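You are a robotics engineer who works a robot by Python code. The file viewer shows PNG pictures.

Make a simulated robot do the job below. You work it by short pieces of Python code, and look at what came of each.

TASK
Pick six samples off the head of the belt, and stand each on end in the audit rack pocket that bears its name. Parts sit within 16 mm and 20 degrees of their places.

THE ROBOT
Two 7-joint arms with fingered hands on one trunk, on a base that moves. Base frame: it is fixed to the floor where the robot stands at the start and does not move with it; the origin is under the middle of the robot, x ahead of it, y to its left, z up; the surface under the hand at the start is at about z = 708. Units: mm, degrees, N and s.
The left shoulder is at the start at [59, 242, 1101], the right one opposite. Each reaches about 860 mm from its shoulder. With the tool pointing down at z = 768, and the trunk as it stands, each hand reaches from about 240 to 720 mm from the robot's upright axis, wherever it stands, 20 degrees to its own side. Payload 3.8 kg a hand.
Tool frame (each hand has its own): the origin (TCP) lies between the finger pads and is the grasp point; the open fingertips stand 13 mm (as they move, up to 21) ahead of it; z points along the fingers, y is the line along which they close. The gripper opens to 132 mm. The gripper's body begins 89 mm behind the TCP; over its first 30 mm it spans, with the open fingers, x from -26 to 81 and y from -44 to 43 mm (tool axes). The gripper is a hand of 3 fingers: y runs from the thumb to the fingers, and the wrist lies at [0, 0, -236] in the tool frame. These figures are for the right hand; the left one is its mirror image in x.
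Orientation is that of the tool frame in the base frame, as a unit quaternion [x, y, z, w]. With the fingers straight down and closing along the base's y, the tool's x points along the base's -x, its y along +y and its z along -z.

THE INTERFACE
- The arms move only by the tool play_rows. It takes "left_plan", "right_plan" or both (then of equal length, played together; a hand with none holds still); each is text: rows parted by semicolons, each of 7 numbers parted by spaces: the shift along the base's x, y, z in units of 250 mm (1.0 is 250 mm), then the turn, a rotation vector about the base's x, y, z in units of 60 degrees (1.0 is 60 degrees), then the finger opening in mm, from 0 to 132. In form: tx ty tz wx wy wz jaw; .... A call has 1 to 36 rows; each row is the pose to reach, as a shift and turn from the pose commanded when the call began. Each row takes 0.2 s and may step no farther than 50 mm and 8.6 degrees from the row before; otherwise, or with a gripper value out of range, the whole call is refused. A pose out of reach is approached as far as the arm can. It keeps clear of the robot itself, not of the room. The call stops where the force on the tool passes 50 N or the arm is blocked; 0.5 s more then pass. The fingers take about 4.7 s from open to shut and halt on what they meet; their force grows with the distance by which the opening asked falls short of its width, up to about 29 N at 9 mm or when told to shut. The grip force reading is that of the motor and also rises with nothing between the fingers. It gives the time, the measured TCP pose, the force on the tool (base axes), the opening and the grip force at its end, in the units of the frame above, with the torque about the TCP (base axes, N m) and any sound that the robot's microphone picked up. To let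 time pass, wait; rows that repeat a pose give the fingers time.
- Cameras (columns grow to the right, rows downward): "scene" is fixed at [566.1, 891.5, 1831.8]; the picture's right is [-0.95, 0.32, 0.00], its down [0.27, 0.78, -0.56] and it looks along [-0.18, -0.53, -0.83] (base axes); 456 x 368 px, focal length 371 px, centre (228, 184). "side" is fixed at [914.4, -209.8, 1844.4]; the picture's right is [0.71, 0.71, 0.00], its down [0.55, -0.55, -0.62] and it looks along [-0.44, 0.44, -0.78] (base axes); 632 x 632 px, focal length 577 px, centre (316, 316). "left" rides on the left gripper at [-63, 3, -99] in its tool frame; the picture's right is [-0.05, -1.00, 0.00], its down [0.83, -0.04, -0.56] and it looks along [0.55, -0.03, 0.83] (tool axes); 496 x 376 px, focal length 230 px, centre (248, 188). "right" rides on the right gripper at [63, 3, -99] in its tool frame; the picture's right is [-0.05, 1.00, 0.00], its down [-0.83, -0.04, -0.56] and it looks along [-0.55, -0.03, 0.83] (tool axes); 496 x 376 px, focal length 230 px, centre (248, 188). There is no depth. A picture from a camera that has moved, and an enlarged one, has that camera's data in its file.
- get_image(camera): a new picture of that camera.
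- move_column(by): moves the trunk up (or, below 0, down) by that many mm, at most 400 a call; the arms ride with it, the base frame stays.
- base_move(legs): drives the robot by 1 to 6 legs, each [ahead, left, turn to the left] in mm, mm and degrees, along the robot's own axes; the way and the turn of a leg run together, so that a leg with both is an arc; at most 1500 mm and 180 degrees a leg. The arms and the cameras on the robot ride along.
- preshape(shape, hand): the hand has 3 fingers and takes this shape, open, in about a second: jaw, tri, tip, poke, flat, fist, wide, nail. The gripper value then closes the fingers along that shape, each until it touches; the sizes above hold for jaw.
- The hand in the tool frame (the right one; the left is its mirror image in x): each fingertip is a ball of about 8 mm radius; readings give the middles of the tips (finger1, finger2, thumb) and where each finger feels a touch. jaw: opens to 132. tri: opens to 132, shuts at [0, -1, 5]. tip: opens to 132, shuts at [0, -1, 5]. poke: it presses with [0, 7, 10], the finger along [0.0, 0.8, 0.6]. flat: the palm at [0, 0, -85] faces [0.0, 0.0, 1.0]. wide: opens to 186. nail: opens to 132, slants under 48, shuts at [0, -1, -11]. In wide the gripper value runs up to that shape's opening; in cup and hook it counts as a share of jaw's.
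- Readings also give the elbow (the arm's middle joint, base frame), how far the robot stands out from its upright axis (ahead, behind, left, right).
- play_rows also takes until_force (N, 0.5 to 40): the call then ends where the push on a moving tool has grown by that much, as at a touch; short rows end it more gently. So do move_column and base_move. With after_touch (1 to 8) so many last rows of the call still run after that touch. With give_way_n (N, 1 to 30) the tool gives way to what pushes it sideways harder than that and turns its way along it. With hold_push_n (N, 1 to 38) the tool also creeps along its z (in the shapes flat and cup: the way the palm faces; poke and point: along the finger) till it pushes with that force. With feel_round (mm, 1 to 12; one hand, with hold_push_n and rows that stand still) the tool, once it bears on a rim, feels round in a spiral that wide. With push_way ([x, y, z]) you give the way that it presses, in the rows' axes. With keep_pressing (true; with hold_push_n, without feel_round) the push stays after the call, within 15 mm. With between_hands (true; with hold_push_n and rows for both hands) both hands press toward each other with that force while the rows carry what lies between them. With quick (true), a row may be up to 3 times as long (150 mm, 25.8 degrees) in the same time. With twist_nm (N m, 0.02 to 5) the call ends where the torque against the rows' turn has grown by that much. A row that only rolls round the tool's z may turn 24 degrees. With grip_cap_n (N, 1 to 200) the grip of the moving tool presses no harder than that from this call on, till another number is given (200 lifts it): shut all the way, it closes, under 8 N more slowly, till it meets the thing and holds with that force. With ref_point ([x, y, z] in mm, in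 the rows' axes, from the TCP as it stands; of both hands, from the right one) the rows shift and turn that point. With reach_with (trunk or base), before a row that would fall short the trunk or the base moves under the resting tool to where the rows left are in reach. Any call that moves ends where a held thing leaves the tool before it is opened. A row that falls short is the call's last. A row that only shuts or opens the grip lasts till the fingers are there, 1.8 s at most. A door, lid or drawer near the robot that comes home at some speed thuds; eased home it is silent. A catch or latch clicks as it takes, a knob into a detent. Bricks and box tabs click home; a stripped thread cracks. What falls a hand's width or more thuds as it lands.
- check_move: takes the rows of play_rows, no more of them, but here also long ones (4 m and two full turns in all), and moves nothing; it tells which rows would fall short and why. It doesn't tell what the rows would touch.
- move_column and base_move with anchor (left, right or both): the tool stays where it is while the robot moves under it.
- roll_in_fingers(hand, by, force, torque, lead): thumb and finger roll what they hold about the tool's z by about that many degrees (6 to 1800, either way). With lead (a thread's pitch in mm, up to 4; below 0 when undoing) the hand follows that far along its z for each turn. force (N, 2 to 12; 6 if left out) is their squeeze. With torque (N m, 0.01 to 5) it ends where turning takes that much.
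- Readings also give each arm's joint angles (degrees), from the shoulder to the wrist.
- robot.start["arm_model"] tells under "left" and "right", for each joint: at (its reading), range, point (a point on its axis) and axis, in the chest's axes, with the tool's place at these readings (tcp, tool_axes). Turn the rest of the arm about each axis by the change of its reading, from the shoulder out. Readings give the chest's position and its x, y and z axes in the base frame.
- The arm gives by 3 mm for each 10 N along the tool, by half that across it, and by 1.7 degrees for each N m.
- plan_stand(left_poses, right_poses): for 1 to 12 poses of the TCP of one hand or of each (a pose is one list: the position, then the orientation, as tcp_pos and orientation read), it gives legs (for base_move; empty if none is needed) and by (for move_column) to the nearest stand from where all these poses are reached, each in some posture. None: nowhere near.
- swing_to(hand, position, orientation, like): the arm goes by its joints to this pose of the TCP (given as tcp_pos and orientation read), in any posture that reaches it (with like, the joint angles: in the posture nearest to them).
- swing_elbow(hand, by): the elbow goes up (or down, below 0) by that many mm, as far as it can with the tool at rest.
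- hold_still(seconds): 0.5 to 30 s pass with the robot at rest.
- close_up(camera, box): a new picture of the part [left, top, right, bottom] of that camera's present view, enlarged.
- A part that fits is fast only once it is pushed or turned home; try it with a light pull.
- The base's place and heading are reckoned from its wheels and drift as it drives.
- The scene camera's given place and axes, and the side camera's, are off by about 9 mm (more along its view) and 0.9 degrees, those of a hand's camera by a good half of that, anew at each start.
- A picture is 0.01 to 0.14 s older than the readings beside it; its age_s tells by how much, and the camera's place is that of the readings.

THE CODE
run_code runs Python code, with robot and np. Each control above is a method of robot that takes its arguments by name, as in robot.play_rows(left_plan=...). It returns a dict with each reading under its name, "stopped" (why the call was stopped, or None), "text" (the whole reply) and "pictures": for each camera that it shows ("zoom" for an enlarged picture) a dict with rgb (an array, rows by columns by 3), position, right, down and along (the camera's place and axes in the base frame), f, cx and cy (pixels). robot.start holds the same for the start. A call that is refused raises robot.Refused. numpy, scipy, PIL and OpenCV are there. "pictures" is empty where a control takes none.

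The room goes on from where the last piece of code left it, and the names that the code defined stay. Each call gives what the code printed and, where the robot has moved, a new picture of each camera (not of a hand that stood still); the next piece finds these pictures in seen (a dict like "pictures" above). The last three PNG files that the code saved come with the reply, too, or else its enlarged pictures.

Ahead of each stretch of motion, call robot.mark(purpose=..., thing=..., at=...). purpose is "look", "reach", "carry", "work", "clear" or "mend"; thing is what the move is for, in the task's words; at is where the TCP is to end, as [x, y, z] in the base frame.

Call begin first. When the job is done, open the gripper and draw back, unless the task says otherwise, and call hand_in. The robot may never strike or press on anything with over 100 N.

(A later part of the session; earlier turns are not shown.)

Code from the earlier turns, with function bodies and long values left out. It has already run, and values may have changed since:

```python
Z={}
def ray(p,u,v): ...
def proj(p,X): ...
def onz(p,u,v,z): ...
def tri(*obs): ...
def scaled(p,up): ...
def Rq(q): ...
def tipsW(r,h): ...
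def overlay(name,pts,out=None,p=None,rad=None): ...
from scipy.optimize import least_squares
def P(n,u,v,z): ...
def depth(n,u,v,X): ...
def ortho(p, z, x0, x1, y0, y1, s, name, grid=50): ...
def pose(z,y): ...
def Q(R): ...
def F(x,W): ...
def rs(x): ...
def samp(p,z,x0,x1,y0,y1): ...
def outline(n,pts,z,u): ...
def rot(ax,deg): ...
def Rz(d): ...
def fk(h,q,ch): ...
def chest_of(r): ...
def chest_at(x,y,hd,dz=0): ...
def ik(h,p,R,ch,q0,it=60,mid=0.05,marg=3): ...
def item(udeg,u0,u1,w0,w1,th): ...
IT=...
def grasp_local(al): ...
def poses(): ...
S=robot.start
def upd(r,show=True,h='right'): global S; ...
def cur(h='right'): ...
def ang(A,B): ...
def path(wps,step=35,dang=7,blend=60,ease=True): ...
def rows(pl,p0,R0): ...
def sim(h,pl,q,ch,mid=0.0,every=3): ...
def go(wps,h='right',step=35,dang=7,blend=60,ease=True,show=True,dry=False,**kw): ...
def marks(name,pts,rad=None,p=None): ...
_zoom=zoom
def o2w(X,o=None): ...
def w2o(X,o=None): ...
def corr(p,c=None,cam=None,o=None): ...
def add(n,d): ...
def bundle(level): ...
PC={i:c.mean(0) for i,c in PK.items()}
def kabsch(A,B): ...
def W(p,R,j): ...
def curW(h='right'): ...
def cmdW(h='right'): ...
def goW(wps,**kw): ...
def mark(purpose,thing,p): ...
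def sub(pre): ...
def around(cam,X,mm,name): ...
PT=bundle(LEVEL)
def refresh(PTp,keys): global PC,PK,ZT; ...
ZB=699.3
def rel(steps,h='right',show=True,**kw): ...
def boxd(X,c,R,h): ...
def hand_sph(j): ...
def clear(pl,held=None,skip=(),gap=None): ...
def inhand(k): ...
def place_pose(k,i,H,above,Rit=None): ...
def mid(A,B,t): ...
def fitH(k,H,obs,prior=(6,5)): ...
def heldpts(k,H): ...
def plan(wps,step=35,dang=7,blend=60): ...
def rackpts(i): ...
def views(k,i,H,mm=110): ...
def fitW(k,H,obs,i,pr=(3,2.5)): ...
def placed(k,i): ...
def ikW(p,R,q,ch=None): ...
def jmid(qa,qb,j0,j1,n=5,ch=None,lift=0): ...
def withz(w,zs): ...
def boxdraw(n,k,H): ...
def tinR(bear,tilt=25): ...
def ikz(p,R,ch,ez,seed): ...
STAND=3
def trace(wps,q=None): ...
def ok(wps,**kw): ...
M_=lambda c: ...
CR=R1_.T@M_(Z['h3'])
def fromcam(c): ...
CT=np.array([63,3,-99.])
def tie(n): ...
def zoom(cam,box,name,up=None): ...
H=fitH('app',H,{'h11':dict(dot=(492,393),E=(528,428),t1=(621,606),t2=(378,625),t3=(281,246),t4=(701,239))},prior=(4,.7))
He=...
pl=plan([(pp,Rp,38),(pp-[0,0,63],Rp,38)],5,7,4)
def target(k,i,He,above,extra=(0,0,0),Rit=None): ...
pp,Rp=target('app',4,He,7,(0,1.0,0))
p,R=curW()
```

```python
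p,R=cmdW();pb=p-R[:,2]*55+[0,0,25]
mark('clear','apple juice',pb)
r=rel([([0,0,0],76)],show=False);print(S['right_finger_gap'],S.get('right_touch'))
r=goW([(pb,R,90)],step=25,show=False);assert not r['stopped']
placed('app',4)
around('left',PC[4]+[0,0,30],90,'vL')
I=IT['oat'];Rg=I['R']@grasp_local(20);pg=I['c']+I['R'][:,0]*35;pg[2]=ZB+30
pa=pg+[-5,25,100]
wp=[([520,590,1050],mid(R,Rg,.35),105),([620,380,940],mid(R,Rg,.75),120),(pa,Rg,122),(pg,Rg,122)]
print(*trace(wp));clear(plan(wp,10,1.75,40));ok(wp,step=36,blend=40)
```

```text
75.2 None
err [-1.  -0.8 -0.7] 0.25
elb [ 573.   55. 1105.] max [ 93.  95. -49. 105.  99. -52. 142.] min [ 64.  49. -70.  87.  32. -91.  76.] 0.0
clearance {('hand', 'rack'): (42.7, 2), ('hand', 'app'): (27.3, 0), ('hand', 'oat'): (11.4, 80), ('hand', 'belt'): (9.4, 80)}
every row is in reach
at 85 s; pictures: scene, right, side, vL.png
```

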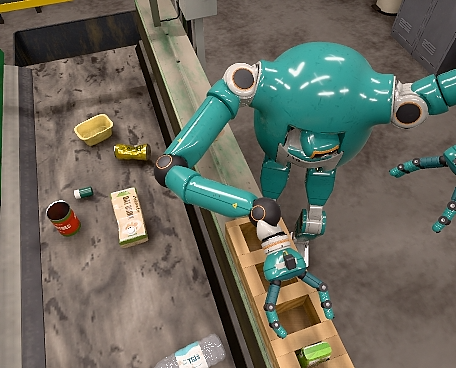

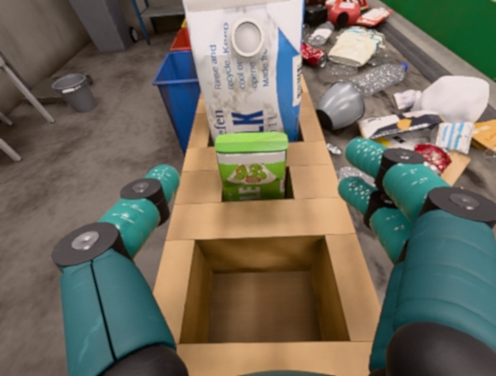

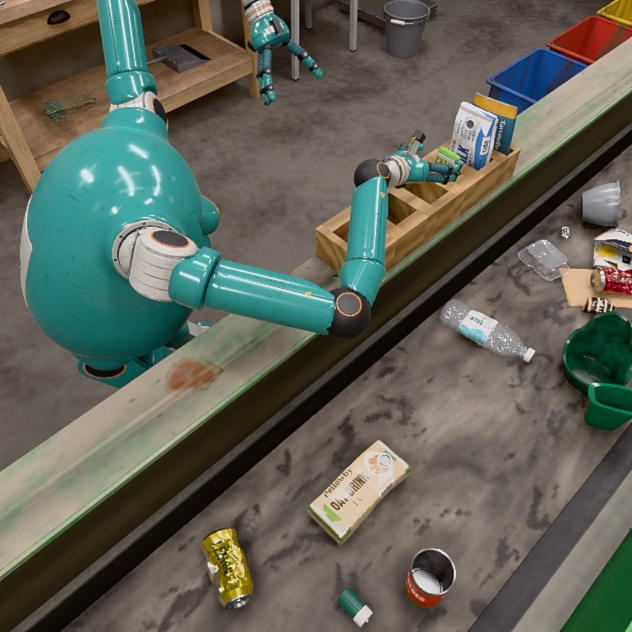

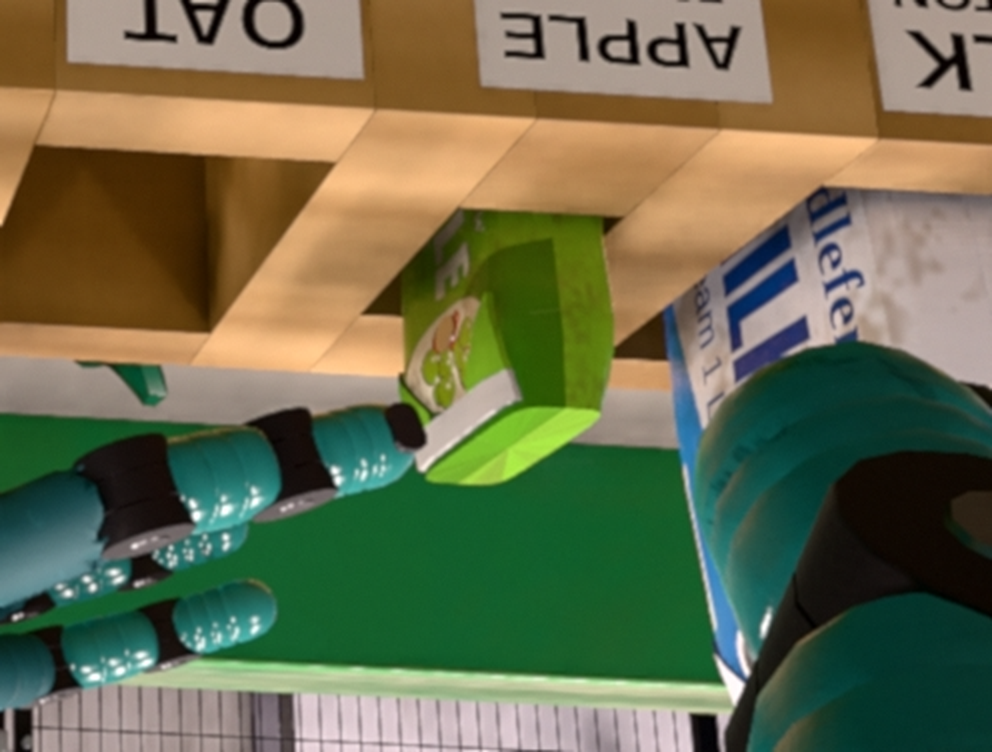

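```python
pg=pg+[2,1,0];wp[-1]=(pg,Rg,122)
mark('reach','oat drink',pg)
r=goW(wp,step=36,blend=40)
zoom('right',[60,0,460,303],'h10');marks('h10',sub('oat'))
around('side',curW()[0],110,'t8');marks('t8',dict(enumerate(o2w(tipsW(S,'right')))),8)
```

```text
stopped: None t 90.4
   right_tcp_pos [671.3, 210.5, 728.7]
   right_orientation [0.698, 0.695, -0.124, 0.122]
   right_ft_force [0.3, -0.4, 1.2]
   right_wrist_torque [0.01, 0.02, 0.01]
   right_finger_gap 122.6
   right_grasp_force 0.2
   right_shape jaw
   right_fingertips [[11.8, 68.9, 5.7], [-12.4, 68.7, 6.1], [0.2, -70.8, 4.0]]
   right_joint angles [60.9, 89.5, -66.2, 87.0, 88.4, -79.1, 76.0]
   right_elbow [573.9, 53.2, 1098.2]
   right joints allow a turn about the tool's z of [90.0, -240.0]
   trunk travel left (down, up) [-410.0, 71.0]
   robot x, y, heading [8.8, 151.4, 60.8]
   chest position [22.8, 175.6, 1110.1]
err [-0.8 -2.7 -0.6] 0.27
h10 oat_sp [493. 448.]
h10 oat_t1 [394. 702.]
h10 oat_t2 [605. 707.]
h10 oat_t3 [871. 218.]
h10 oat_t4 [121. 238.]
h10 oat_K [508. 541.]
h10 oat_P [412. 676.]
t8 0 [723. 681.]
t8 1 [659. 736.]
t8 2 [255. 286.]
at 90 s; pictures: scene, right, side, h10.png, t8.png
```

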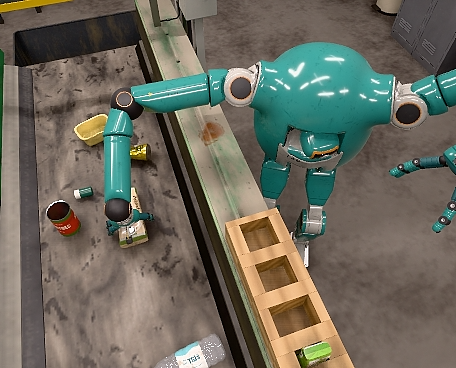

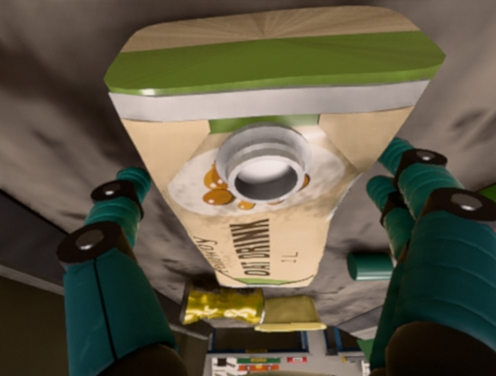

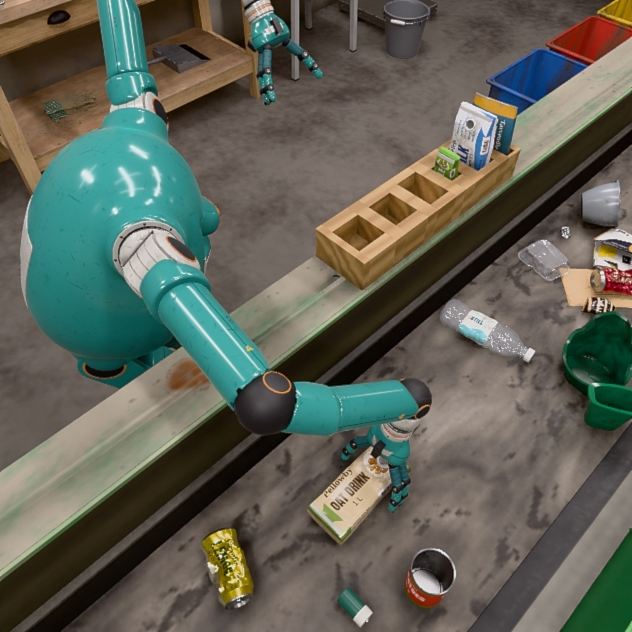

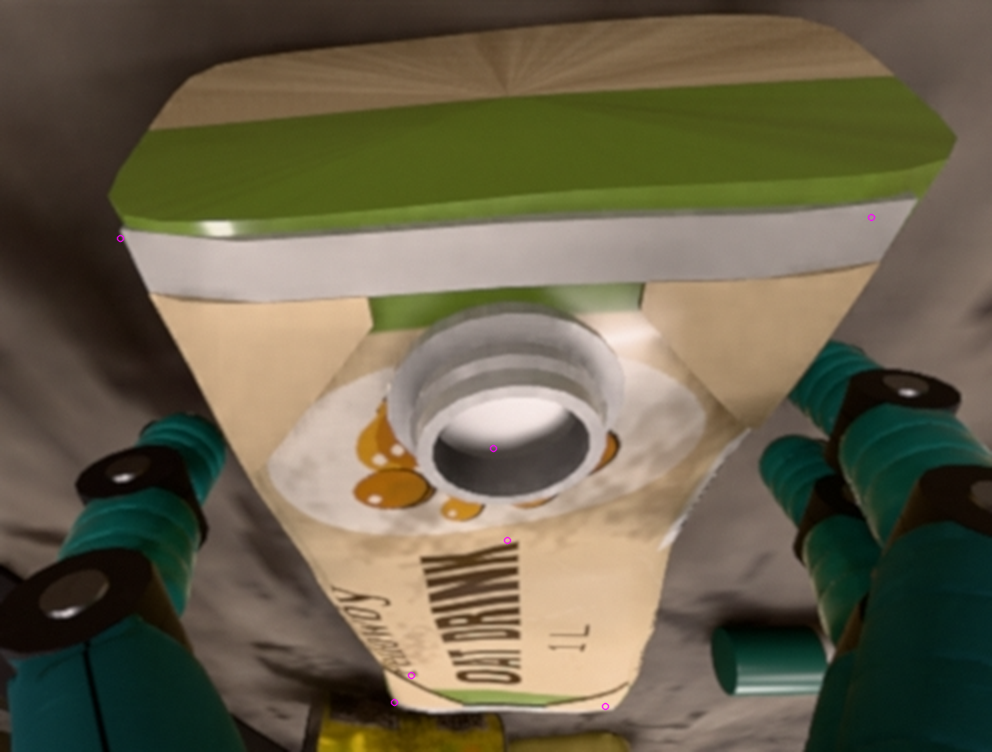

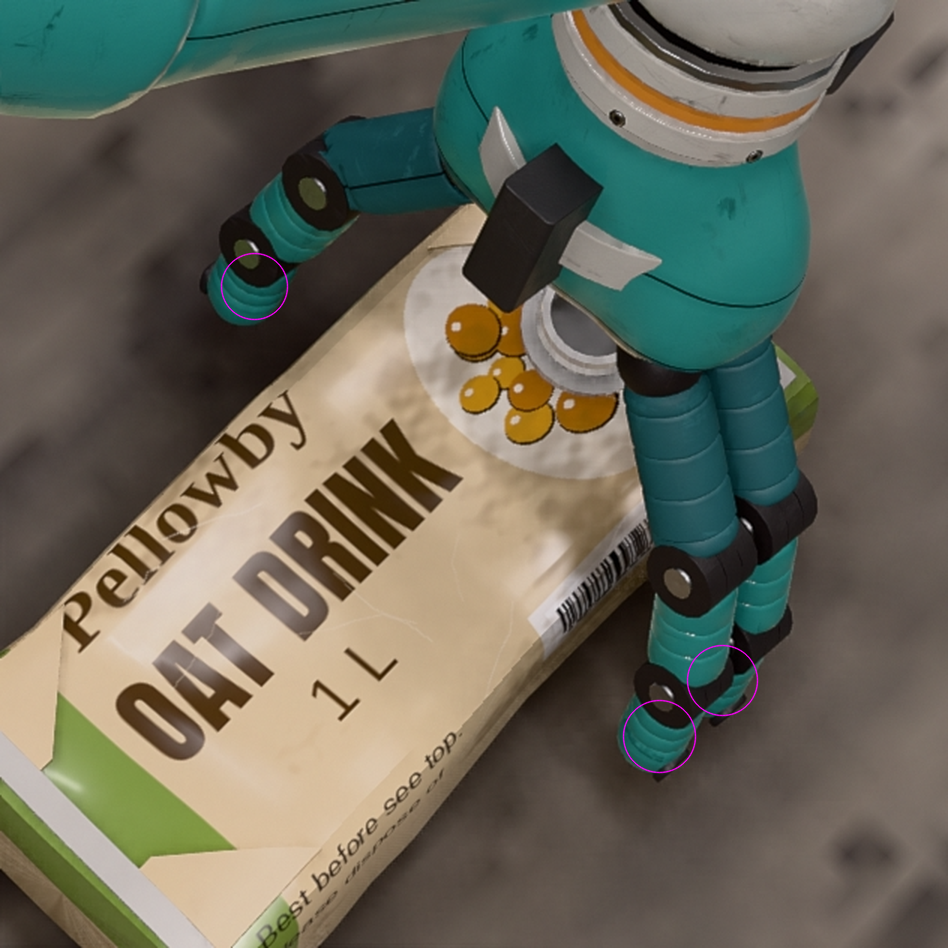

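```python
r=rel([([0,0,0],70)],grip_cap_n=12)
H=inhand('oat')
zoom('right',[60,0,460,303],'h11');marks('h11',heldpts('oat',H))
around('side',curW()[0]+[0,-35,0],130,'t8');marks('t8',heldpts('oat',H))
```

```text
stopped: None t 92.1
   left_mean force [0.11, -0.04, -0.16]
   right_tcp_pos [671.5, 210.8, 729.2]
   right_orientation [0.698, 0.695, -0.124, 0.122]
   right_ft_force [0.2, 0.0, -0.2]
   right_mean force [-0.23, 0.05, 0.04]
   right_wrist_torque [-0.01, 0.01, -0.02]
   right_finger_gap 84.3
   right_grasp_force 12.2
   right_shape jaw
   right_fingertips [[12.2, 47.9, 5.6], [-11.7, 48.9, 4.7], [-0.7, -53.8, 4.0]]
   right_touch [[10.9, 41.5, 4.8], [-12.0, 42.7, 4.5], [-0.4, -47.5, 2.5]]
   right_joint angles [61.0, 89.6, -66.2, 87.0, 88.4, -79.1, 76.0]
   right_elbow [569.3, 50.9, 1100.4]
   right joints allow a turn about the tool's z of [90.0, -240.0]
   trunk travel left (down, up) [-410.0, 71.0]
   robot x, y, heading [8.8, 151.4, 60.8]
   chest position [22.7, 175.6, 1110.1]
h11 oat_sp [492. 447.]
h11 oat_t1 [394. 701.]
h11 oat_t2 [604. 706.]
h11 oat_t3 [866. 218.]
h11 oat_t4 [122. 238.]
h11 oat_K [507. 540.]
h11 oat_P [411. 674.]
t8 oat_sp [658. 255.]
t8 oat_t1 [110. 590.]
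t8 oat_t2 [328. 809.]
t8 oat_t3 [825. 306.]
t8 oat_t4 [608. 117.]
t8 oat_K [547. 392.]
t8 oat_P [228. 535.]
at 92 s; pictures: scene, right, side, h11.png, t8.png
```

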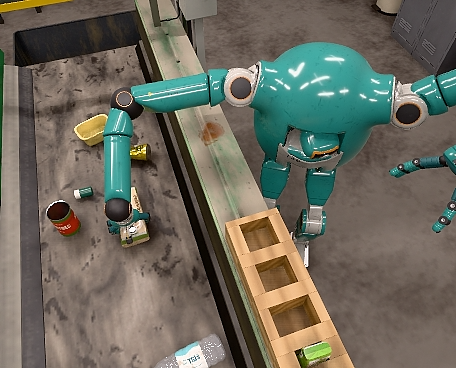

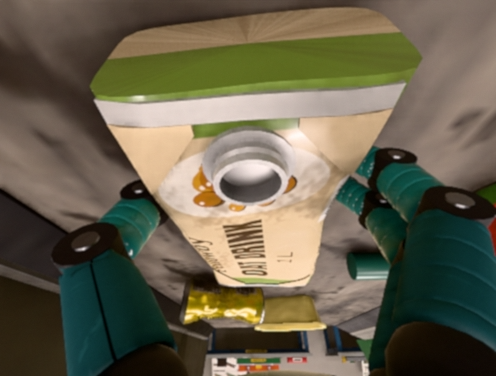

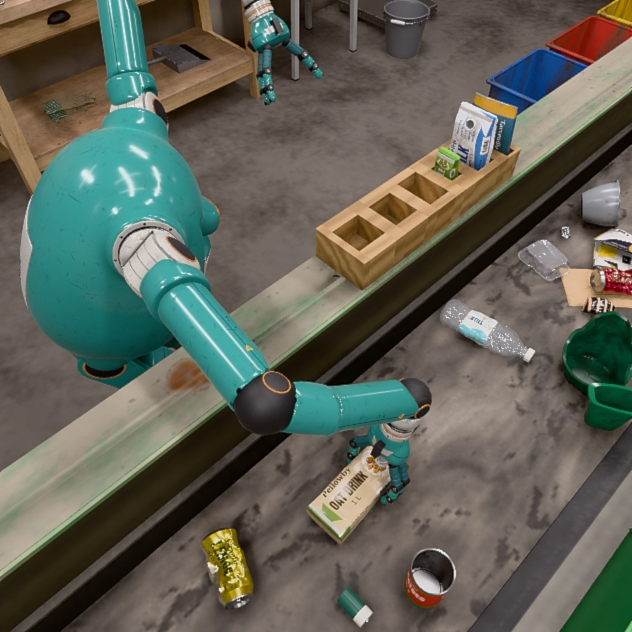

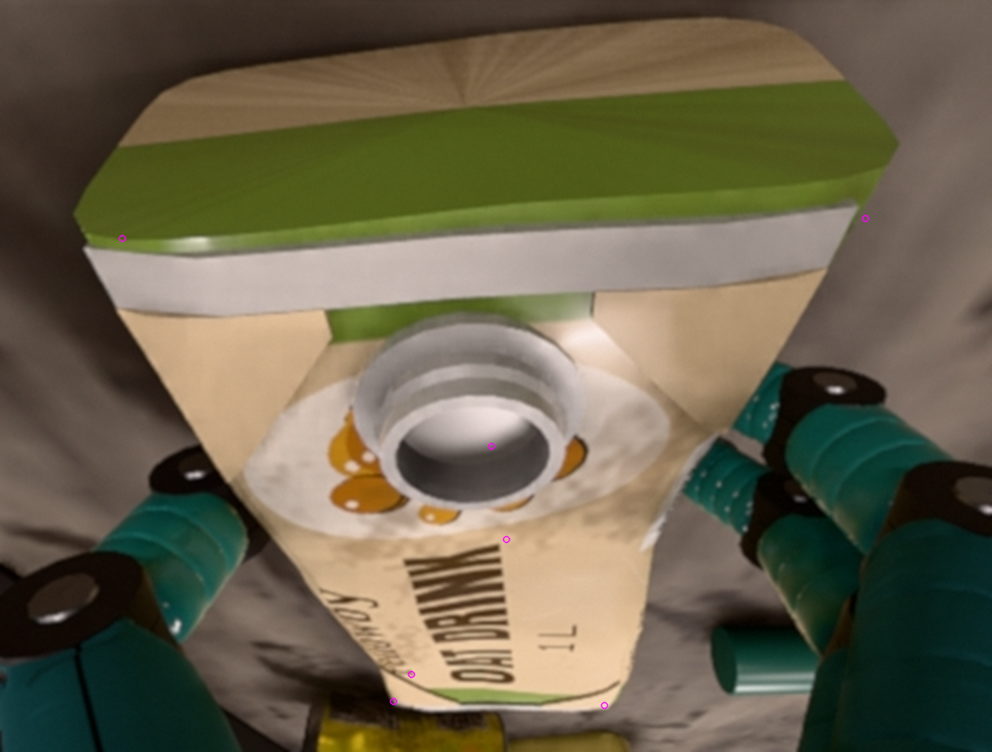

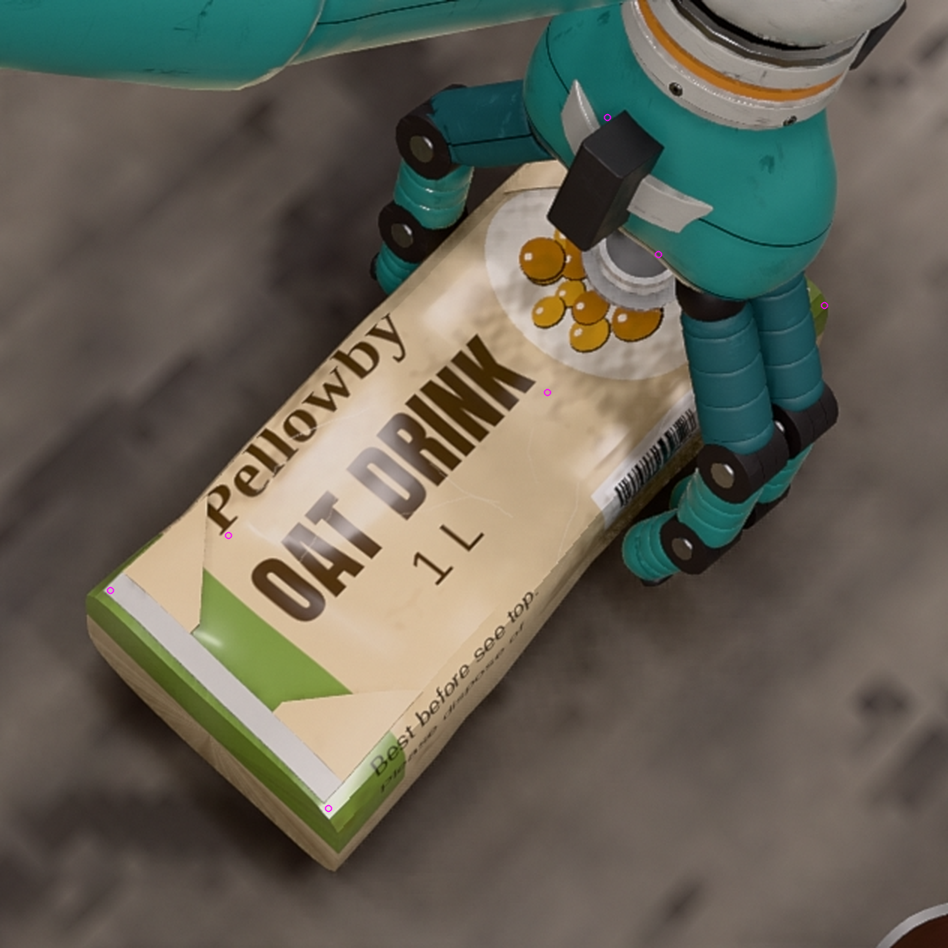

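```python
H=fitH('oat',H,{'h11':dict(sp=(473,456),t3=(857,205),t4=(84,247),K=(499,545),P=(412,677),t1=(396,705),t2=(613,708))},prior=(4,1.5))
pp,Rp=place_pose('oat',3,H,16);pp+=[1.5,0,0];p,R=cmdW()
pa=p+[0,15,90];pb=pp+[25,-20,22]
wp=[(pa,R,70),([625,400,980],mid(R,Rp,.35),70),([530,570,1150],mid(R,Rp,.72),70),(pb,Rp,70),(pp,Rp,70)]
print(*trace(wp+[(pp-[0,0,94],Rp,70)]));clear(plan(wp,10,1.75,40),('oat',H),['oat'],88);clear(plan(wp+[(pp-[0,0,94],Rp,70)]),None,['oat'],88);ok(wp,step=34,blend=40)
```

```text
dH [ 1.102 -0.853 -2.55  -0.491  0.27  -1.295] res mm [-0.1 -0.3  0.1  0.3 -0.2 -0.1  0.3 -0.1  0.4  0.4  0.5 -0.1 -1.   0. ]
elb [ 525.  266. 1062.] max [100.  97. -41. 109. 101. -54. 148.] min [ 62.  53. -66.  88.  31. -90.  76.] 0.0
clearance {('hand', 'belt'): (12.7, 0), ('item', 'belt'): (6.1, 0), ('item', 'rack'): (15.9, 85), ('item', 'app'): (42.4, 85)}
clearance {('hand', 'belt'): (20.7, 0), ('hand', 'rack'): (32.7, 28), ('hand', 'app'): (54.8, 28)}
every row is in reach
at 92 s; pictures: scene, side
```

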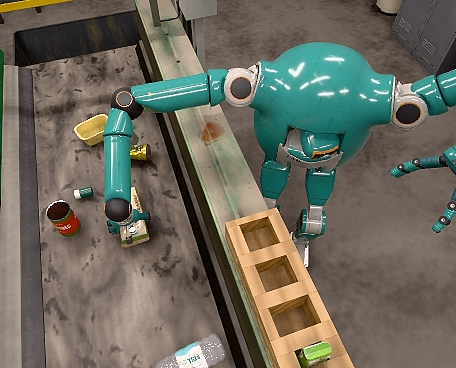

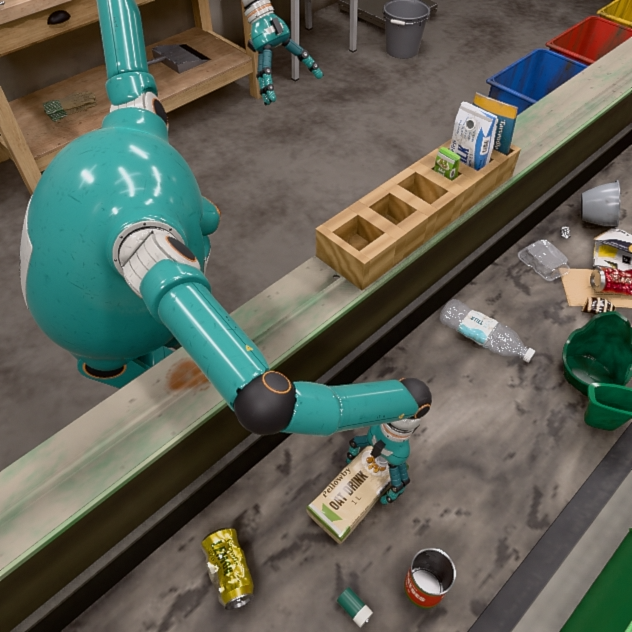

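```python
mark('carry','oat drink',pp-[0,0,94])
r=goW(wp,step=34,blend=40)
views('oat',3,H,100)
```

```text
stopped: None t 97.8
   right_tcp_pos [342.2, 717.8, 1133.4]
   right_orientation [0.587, 0.574, 0.394, -0.413]
   right_ft_force [0.8, -0.1, 0.4]
   right_wrist_torque [0.02, 0.01, -0.04]
   right_finger_gap 83.1
   right_grasp_force 12.7
   right_shape jaw
   right_fingertips [[12.2, 47.9, 5.6], [-11.7, 48.9, 4.7], [-0.7, -53.8, 4.0]]
   right_touch [[11.3, 42.1, 4.9], [-11.6, 43.0, 4.7], [-0.6, -48.1, 3.3]]
   right_joint angles [98.5, 54.3, -49.5, 106.2, 43.8, -58.2, 142.6]
   right_elbow [525.2, 273.4, 1119.8]
   right joints allow a turn about the tool's z of [110.0, -360.0]
   trunk travel left (down, up) [-410.0, 71.0]
   robot x, y, heading [8.8, 151.4, 60.8]
   chest position [22.1, 174.0, 1112.0]
err [-0.6 -0.1 -2.6] 0.31
vS oat_t1 [245. 567.]
vS oat_t2 [528. 752.]
vS oat_K [493. 158.]
vS oat_P [306. 464.]
vS 3mm [172. 631.]
vS 3mp [369. 498.]
vS 3pp [723. 707.]
vS 3pm [527. 849.]
vL oat_t1 [434. 235.]
vL oat_t2 [342. 384.]
vL oat_P [425. 414.]
vL 3mm [389. 134.]
vL 3mp [727. 152.]
vL 3pp [583. 346.]
vL 3pm [306. 331.]
vH oat_sp [431. 241.]
vH oat_t1 [331. 576.]
vH oat_t2 [615. 581.]
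vH oat_K [469. 363.]
vH oat_P [352. 541.]
vH 3mm [309. 629.]
vH 3mp [323. 422.]
vH 3pp [607. 410.]
vH 3pm [643. 620.]
at 98 s; pictures: scene, right, side, vS.png, vL.png, vH.png
```

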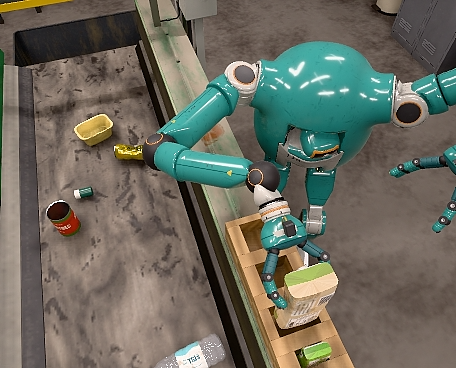

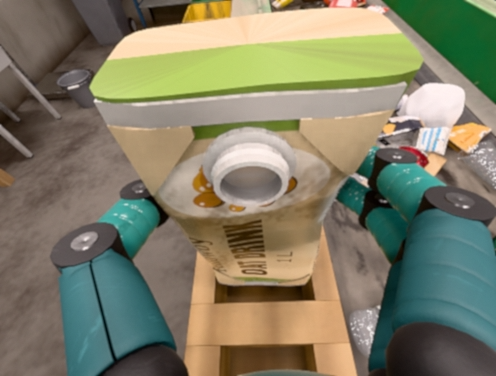

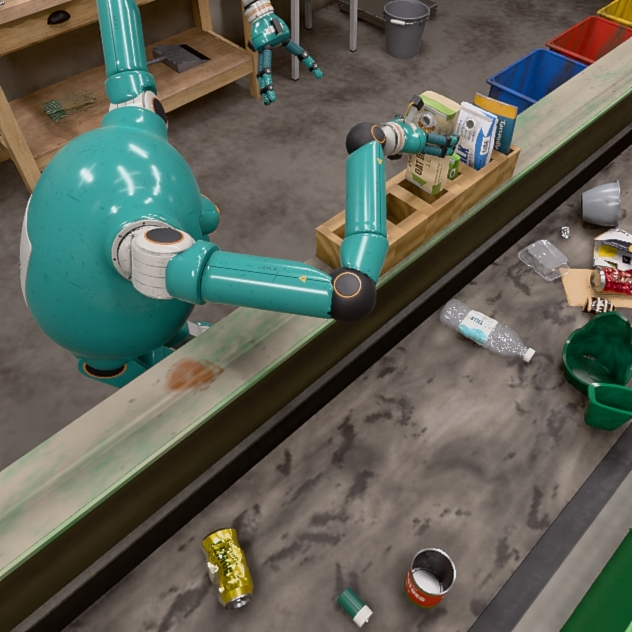

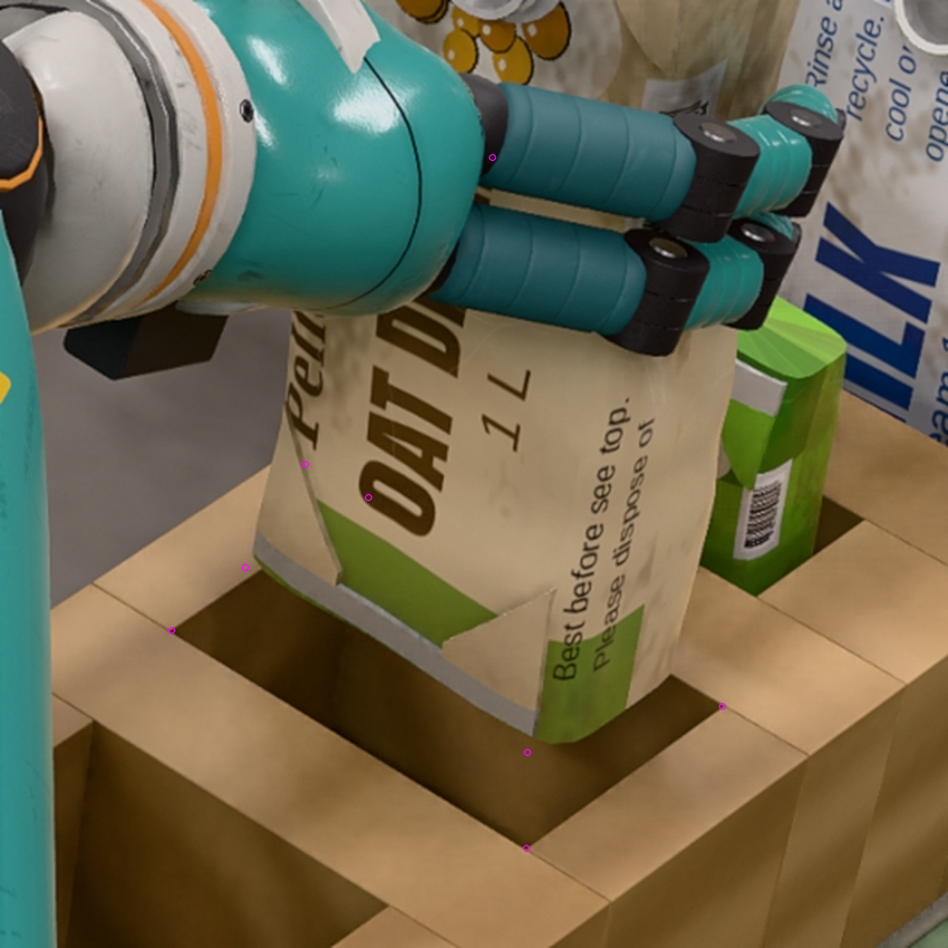

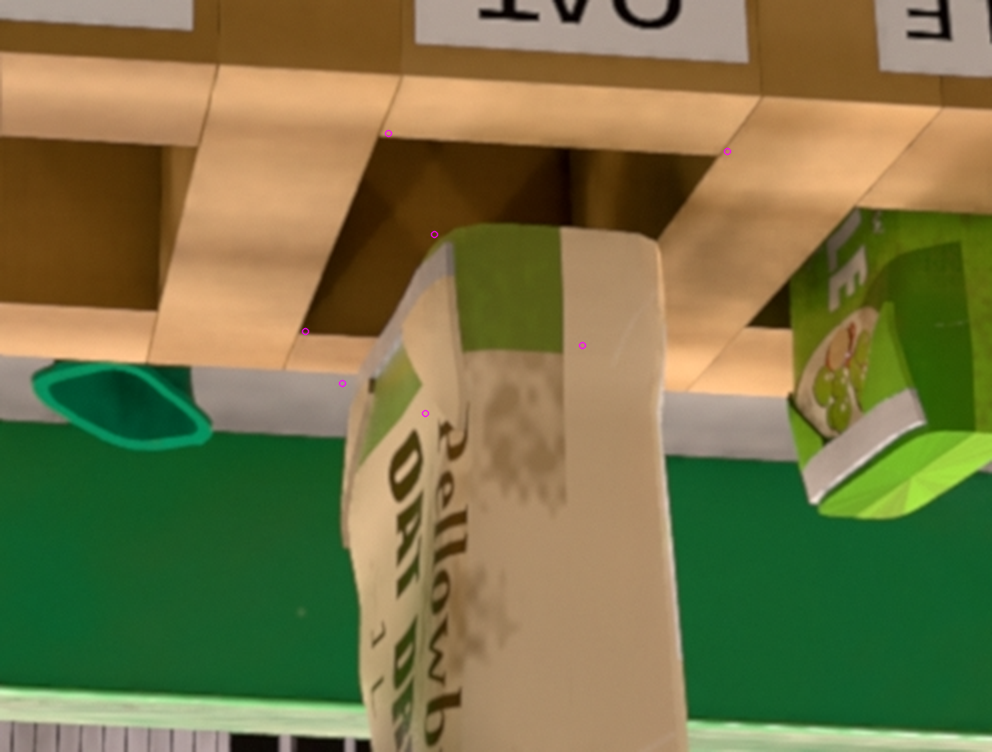

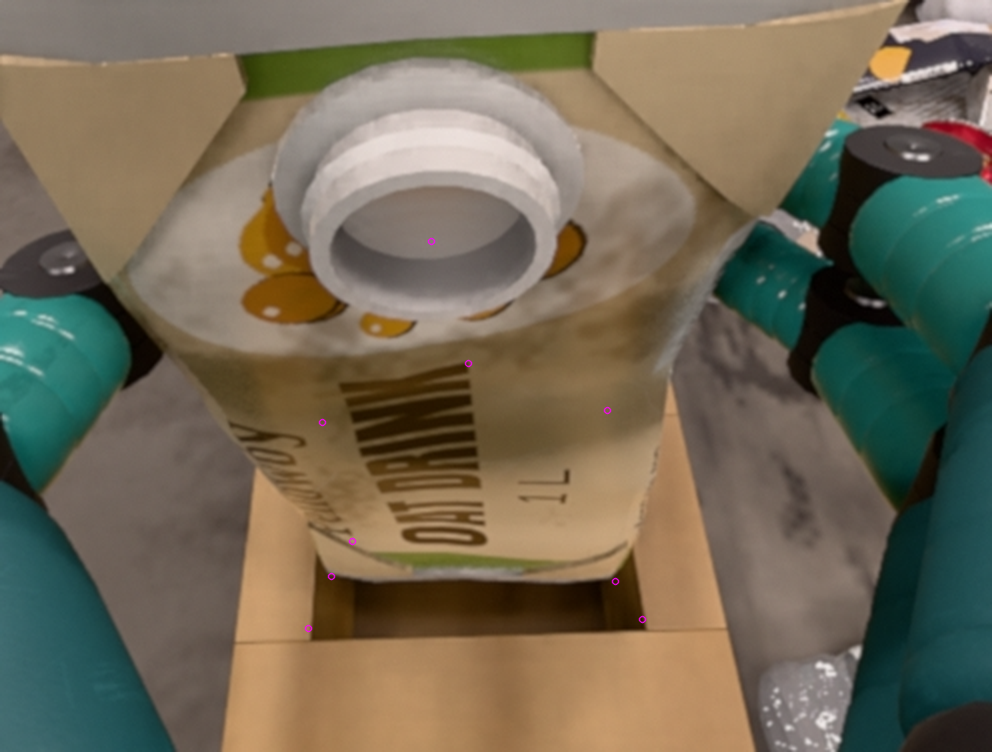

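```python
He=fitW('oat',H,{'vS':dict(t1=(253,553),t2=(533,737),P=(317,450)),
'vL':{**dict(t1=(450,243),P=(438,421)),'3mm':(379,137),'3mp':(722,156),'3pm':(300,333)},
'vH':{**dict(sp=(433,246),K=(469,363),P=(353,540),t1=(333,576),t2=(617,579)),'3mm':(310,640),'3pm':(647,631)}},3)
boxdraw('vS','oat',He);boxdraw('vL','oat',He)
around('scene',PC[3]+[0,0,50],90,'vC');boxdraw('vC','oat',He)
```

```text
dH [ 0.436  0.219 -0.38  -0.166  0.333  0.025] hand err [-1.246  3.638  0.86  -0.247 -0.185 -0.221] left [-0.328  1.171 -0.523] 
res mm [ 0.3  0.1  0.6  0.3 -0.6  0.  -0.4 -0.1  0.   0.2  0.6 -0.1 -0.2 -0.3  0.1  0.2 -0.1 -0.2  0.1  0.1  0.  -0.  -0.3 -0.5 -0.3  0.2  0.6  0.3  0.   0. ]
bottom-pocket [-0.2  3.1 14.7] centre-pocket [ -0.2   3.1 117.7] rot err [-0.01  0.02 -0.22]
at 98 s; pictures: vS.png, vL.png, vC.png
```

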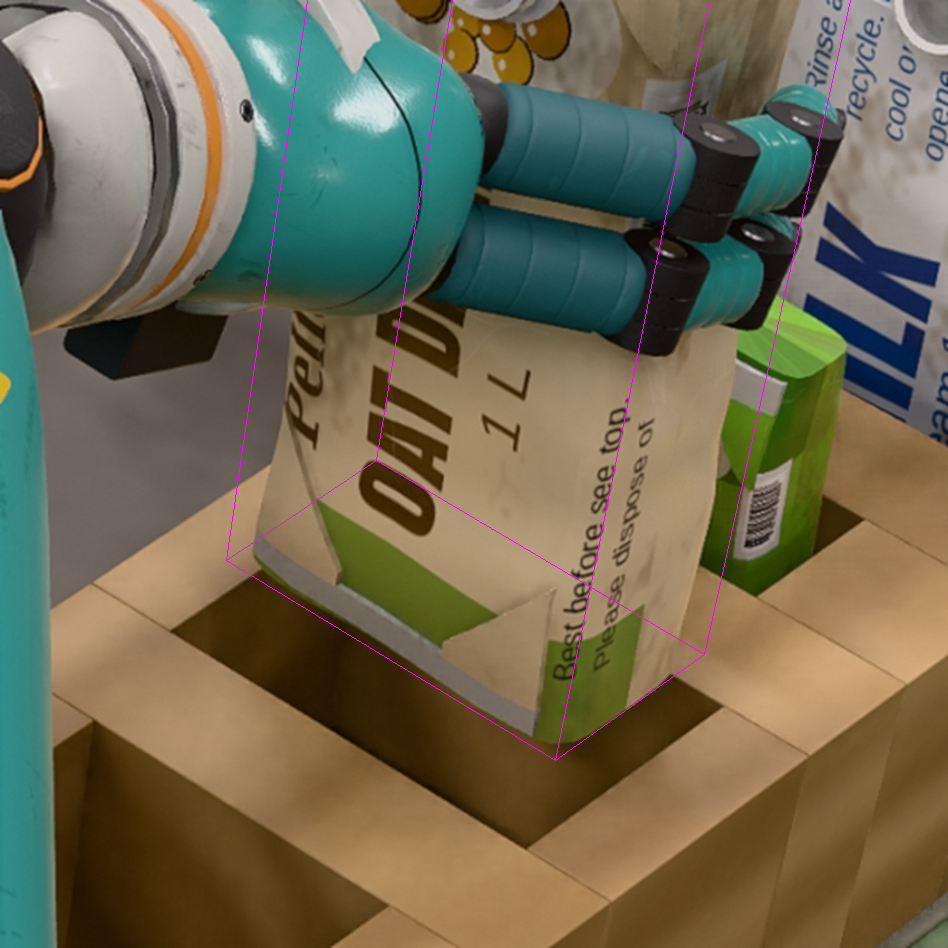

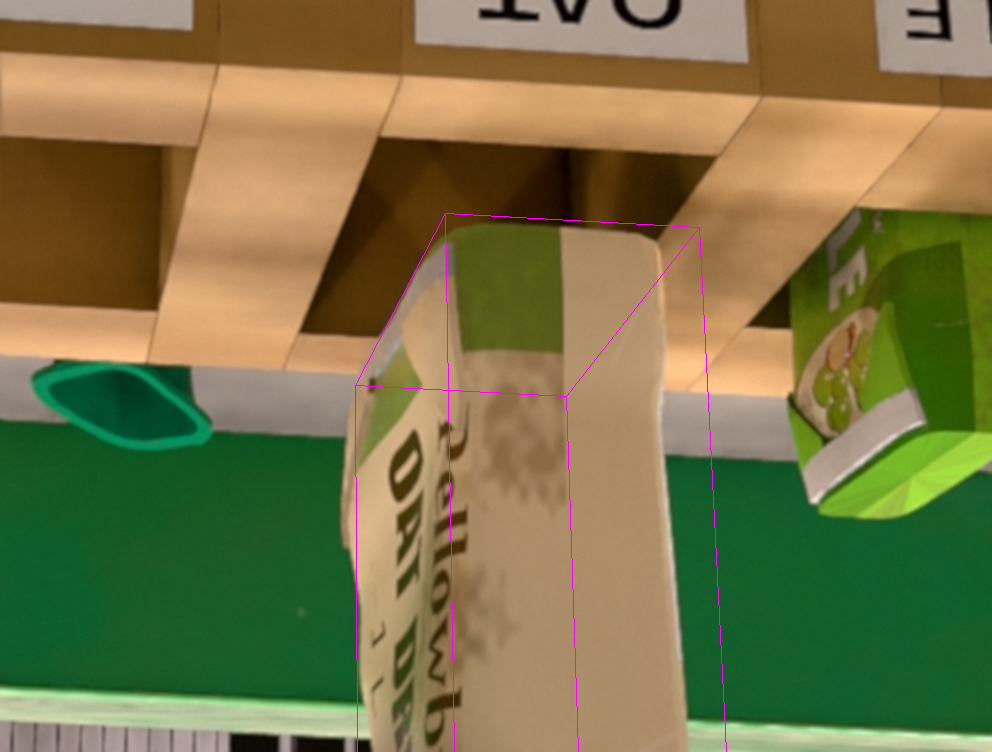

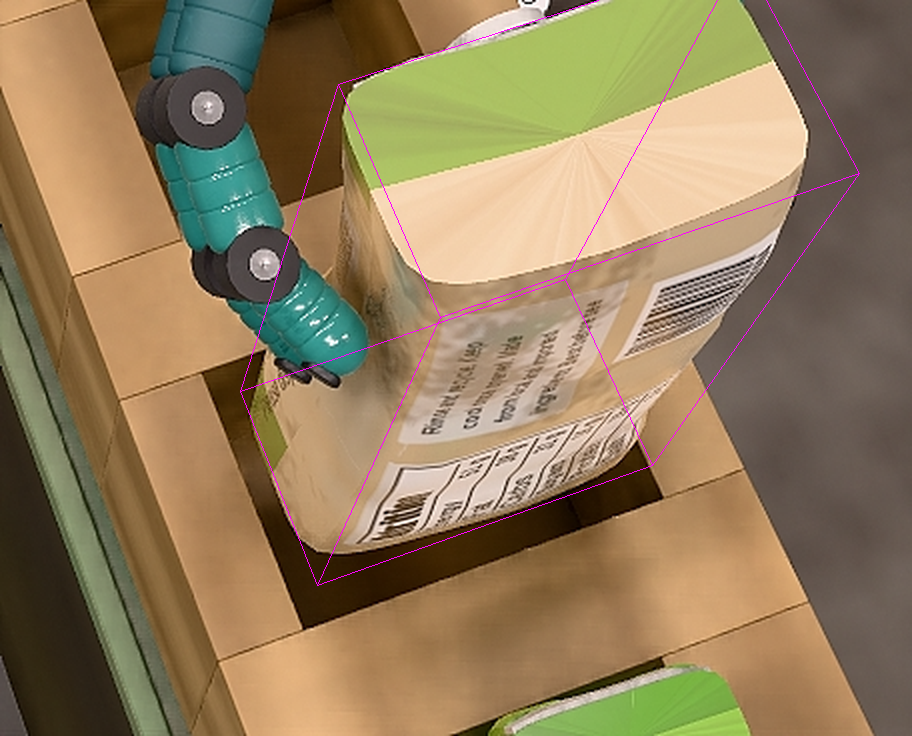

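```python
p,R=cmdW()
r=goW([(p+[-0.5,0.5,-100],R,70)],step=5,blend=3,ease=False,until_force=3)
p,R=curW();print(p,'bottom z',(p+R@He[0])[2]-IT['oat']['L']/2)
around('scene',PC[3]+[0,0,40],90,'vC');around('left',PC[3]+[0,0,40],110,'vL');
```

```text
stopped: stopped in row 20 (right hand): the force on the tool changed by as much as was asked; the commanded pose now lies on the row's line, as far along as the tool got t 102.6
   right_tcp_pos [341.4, 718.2, 1038.7]
   right_orientation [0.587, 0.574, 0.394, -0.413]
   right_ft_force [0.1, -0.1, 0.5]
   right_wrist_torque [-0.04, 0.05, -0.03]
   right_finger_gap 83.0
   right_grasp_force 12.1
   right_shape jaw
   right_fingertips [[12.2, 47.9, 5.6], [-11.7, 48.9, 4.7], [-0.7, -53.8, 4.0]]
   right_touch [[11.5, 42.4, 5.7], [-12.1, 43.1, 4.7], [-0.3, -48.5, 2.7]]
   right_joint angles [88.0, 52.4, -52.2, 108.9, 30.7, -53.4, 147.7]
   right_elbow [523.4, 266.1, 1059.8]
   right joints allow a turn about the tool's z of [110.0, -360.0]
   trunk travel left (down, up) [-410.0, 72.0]
   robot x, y, heading [8.8, 151.4, 60.8]
   chest position [22.7, 174.0, 1111.2]
   stopped in row 20 (right hand) the force on the tool changed by as much as was asked; the commanded pose now lies on the row's line, as far along as the tool got
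err [-0.9 -0.2  2.7] 0.31
[ 347.359  716.256 1038.7  ] bottom z 905.4254514556646
at 103 s; pictures: scene, right, side, vC.png, vL.png
```

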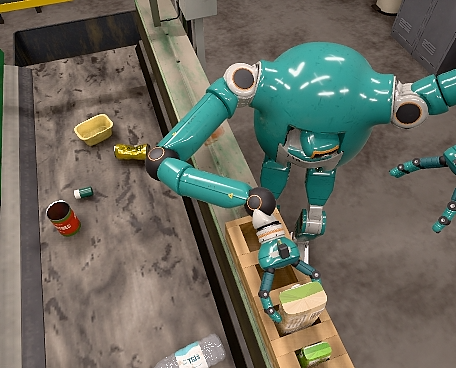

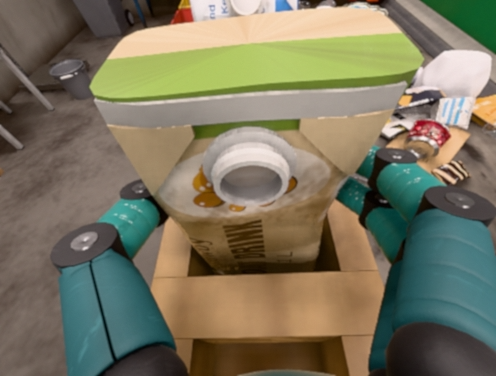

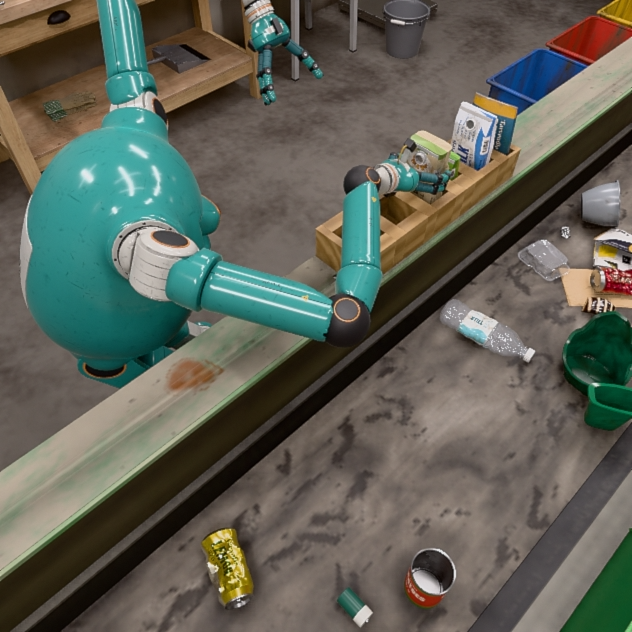

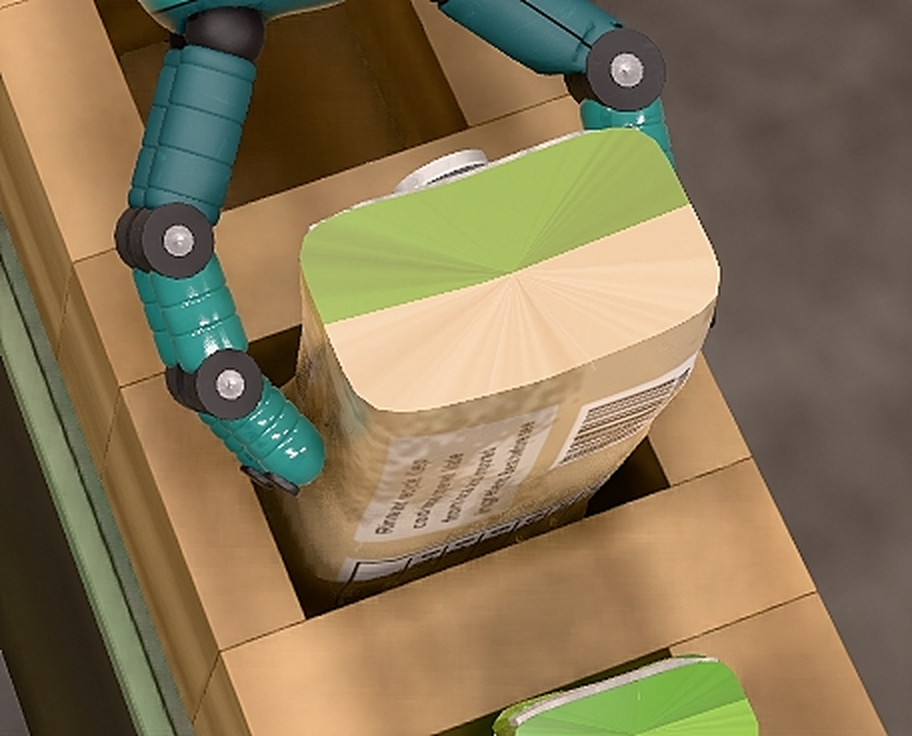

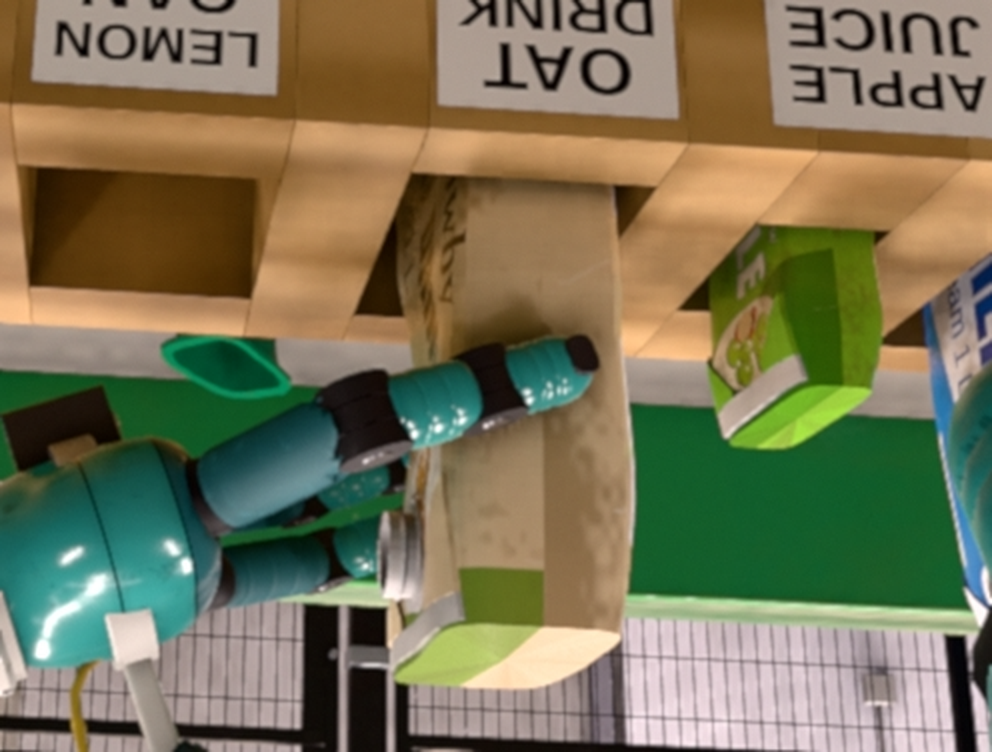

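```python
p,R=cmdW();pb=p-R[:,2]*75+[0,0,8]
mark('clear','oat drink',pb)
r=rel([([0,0,0],114)],show=False);print(S['right_finger_gap'],S.get('right_touch'))
r=goW([(pb,R,114)],step=25,show=False);assert not r['stopped']
placed('oat',3)
def fitcircle(obs,c0,u0,r0):
    rs_=[ray(corr(Z[n]),*uv) for n,l in obs.items() for uv in l];th=np.linspace(0,2*np.pi,1440)
    def mk(x):
        u=u0+x[3]*a0+x[4]*b0;return x[:3],u/np.linalg.norm(u),x[5]
    a0=np.cross(u0,[.3,.5,.8]);a0/=np.linalg.norm(a0);b0=np.cross(u0,a0)
    def f(x):
        c,u,r=mk(x);a=np.cross(u,b0);a/=np.linalg.norm(a);b=np.cross(u,a);X=c+r*(np.cos(th)[:,None]*a+np.sin(th)[:,None]*b)
        return [np.linalg.norm(np.cross(X-o,d),axis=1).min() for o,d in rs_]+[x[3]*3,x[4]*3]
    s=least_squares(f,[*c0,0,0,r0],diff_step=None,x_scale=[1,1,1,.03,.03,1]);print(*mk(s.x),np.round(s.fun,1));return mk(s.x)
I=IT['can'];u=I['R'][:,0]
top=fitcircle({'canS':[(434,862),(470,815),(560,763),(640,735),(700,726),(728,748),(690,800),(600,855),(520,884),(460,891)],'canC':[(200,226),(172,255),(161,320),(170,400),(190,460),(210,482)],'h3':[(803,474),(815,505),(795,575),(740,648),(680,683),(645,678)],'canH':[(281,625),(320,675),(410,700),(490,682),(528,645)]},I['c']+u*63,u,28)
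bot=fitcircle({'canS':[(215,218),(280,165),(370,122),(450,93),(520,86)],'canC':[(750,219),(725,265),(714,370),(719,470),(735,519)],'h3':[(424,80),(385,140),(320,215),(250,285),(180,333)],'canH':[(322,140),(380,193),(480,235),(580,247),(660,233)]},I['c']-u*56,u,33)
ax=top[0]-bot[0];print(ax/np.linalg.norm(ax),np.degrees(np.arctan2(ax[1],ax[0])),I['R'].T@(top[0]-I['c']),I['R'].T@(bot[0]-I['c']))
```

```text
114.1 None
err [0.3 0.8 1.2] 0.23
[ 654.88  -135.685  733.341] [ 0.936 -0.35   0.024] 28.331149574424693 [ 0.   1.3  1.1  0.6  0.3  0.3  0.7  0.8  0.4  0.3  0.7  1.4  1.4  0.   1.   1.   0.3  0.2  0.9  1.8  1.2  0.1  1.1  0.5  0.8  1.4  0.9 -0.  -0.1]
[542.072 -90.695 726.044] [ 0.93  -0.367 -0.019] 37.02450853936347 [ 0.2  0.2  0.1  0.5  0.2  0.   0.   0.1  0.1  0.9  0.5  0.7  0.3  0.3  0.1  0.3  0.4  0.3  0.3  0.1 -0.1  0. ]
[ 0.927 -0.37   0.06 ] -21.743112670597874 [63.312  0.253 -0.778] [-58.135  -0.292  -8.075]
at 105 s; pictures: scene, right, side
```

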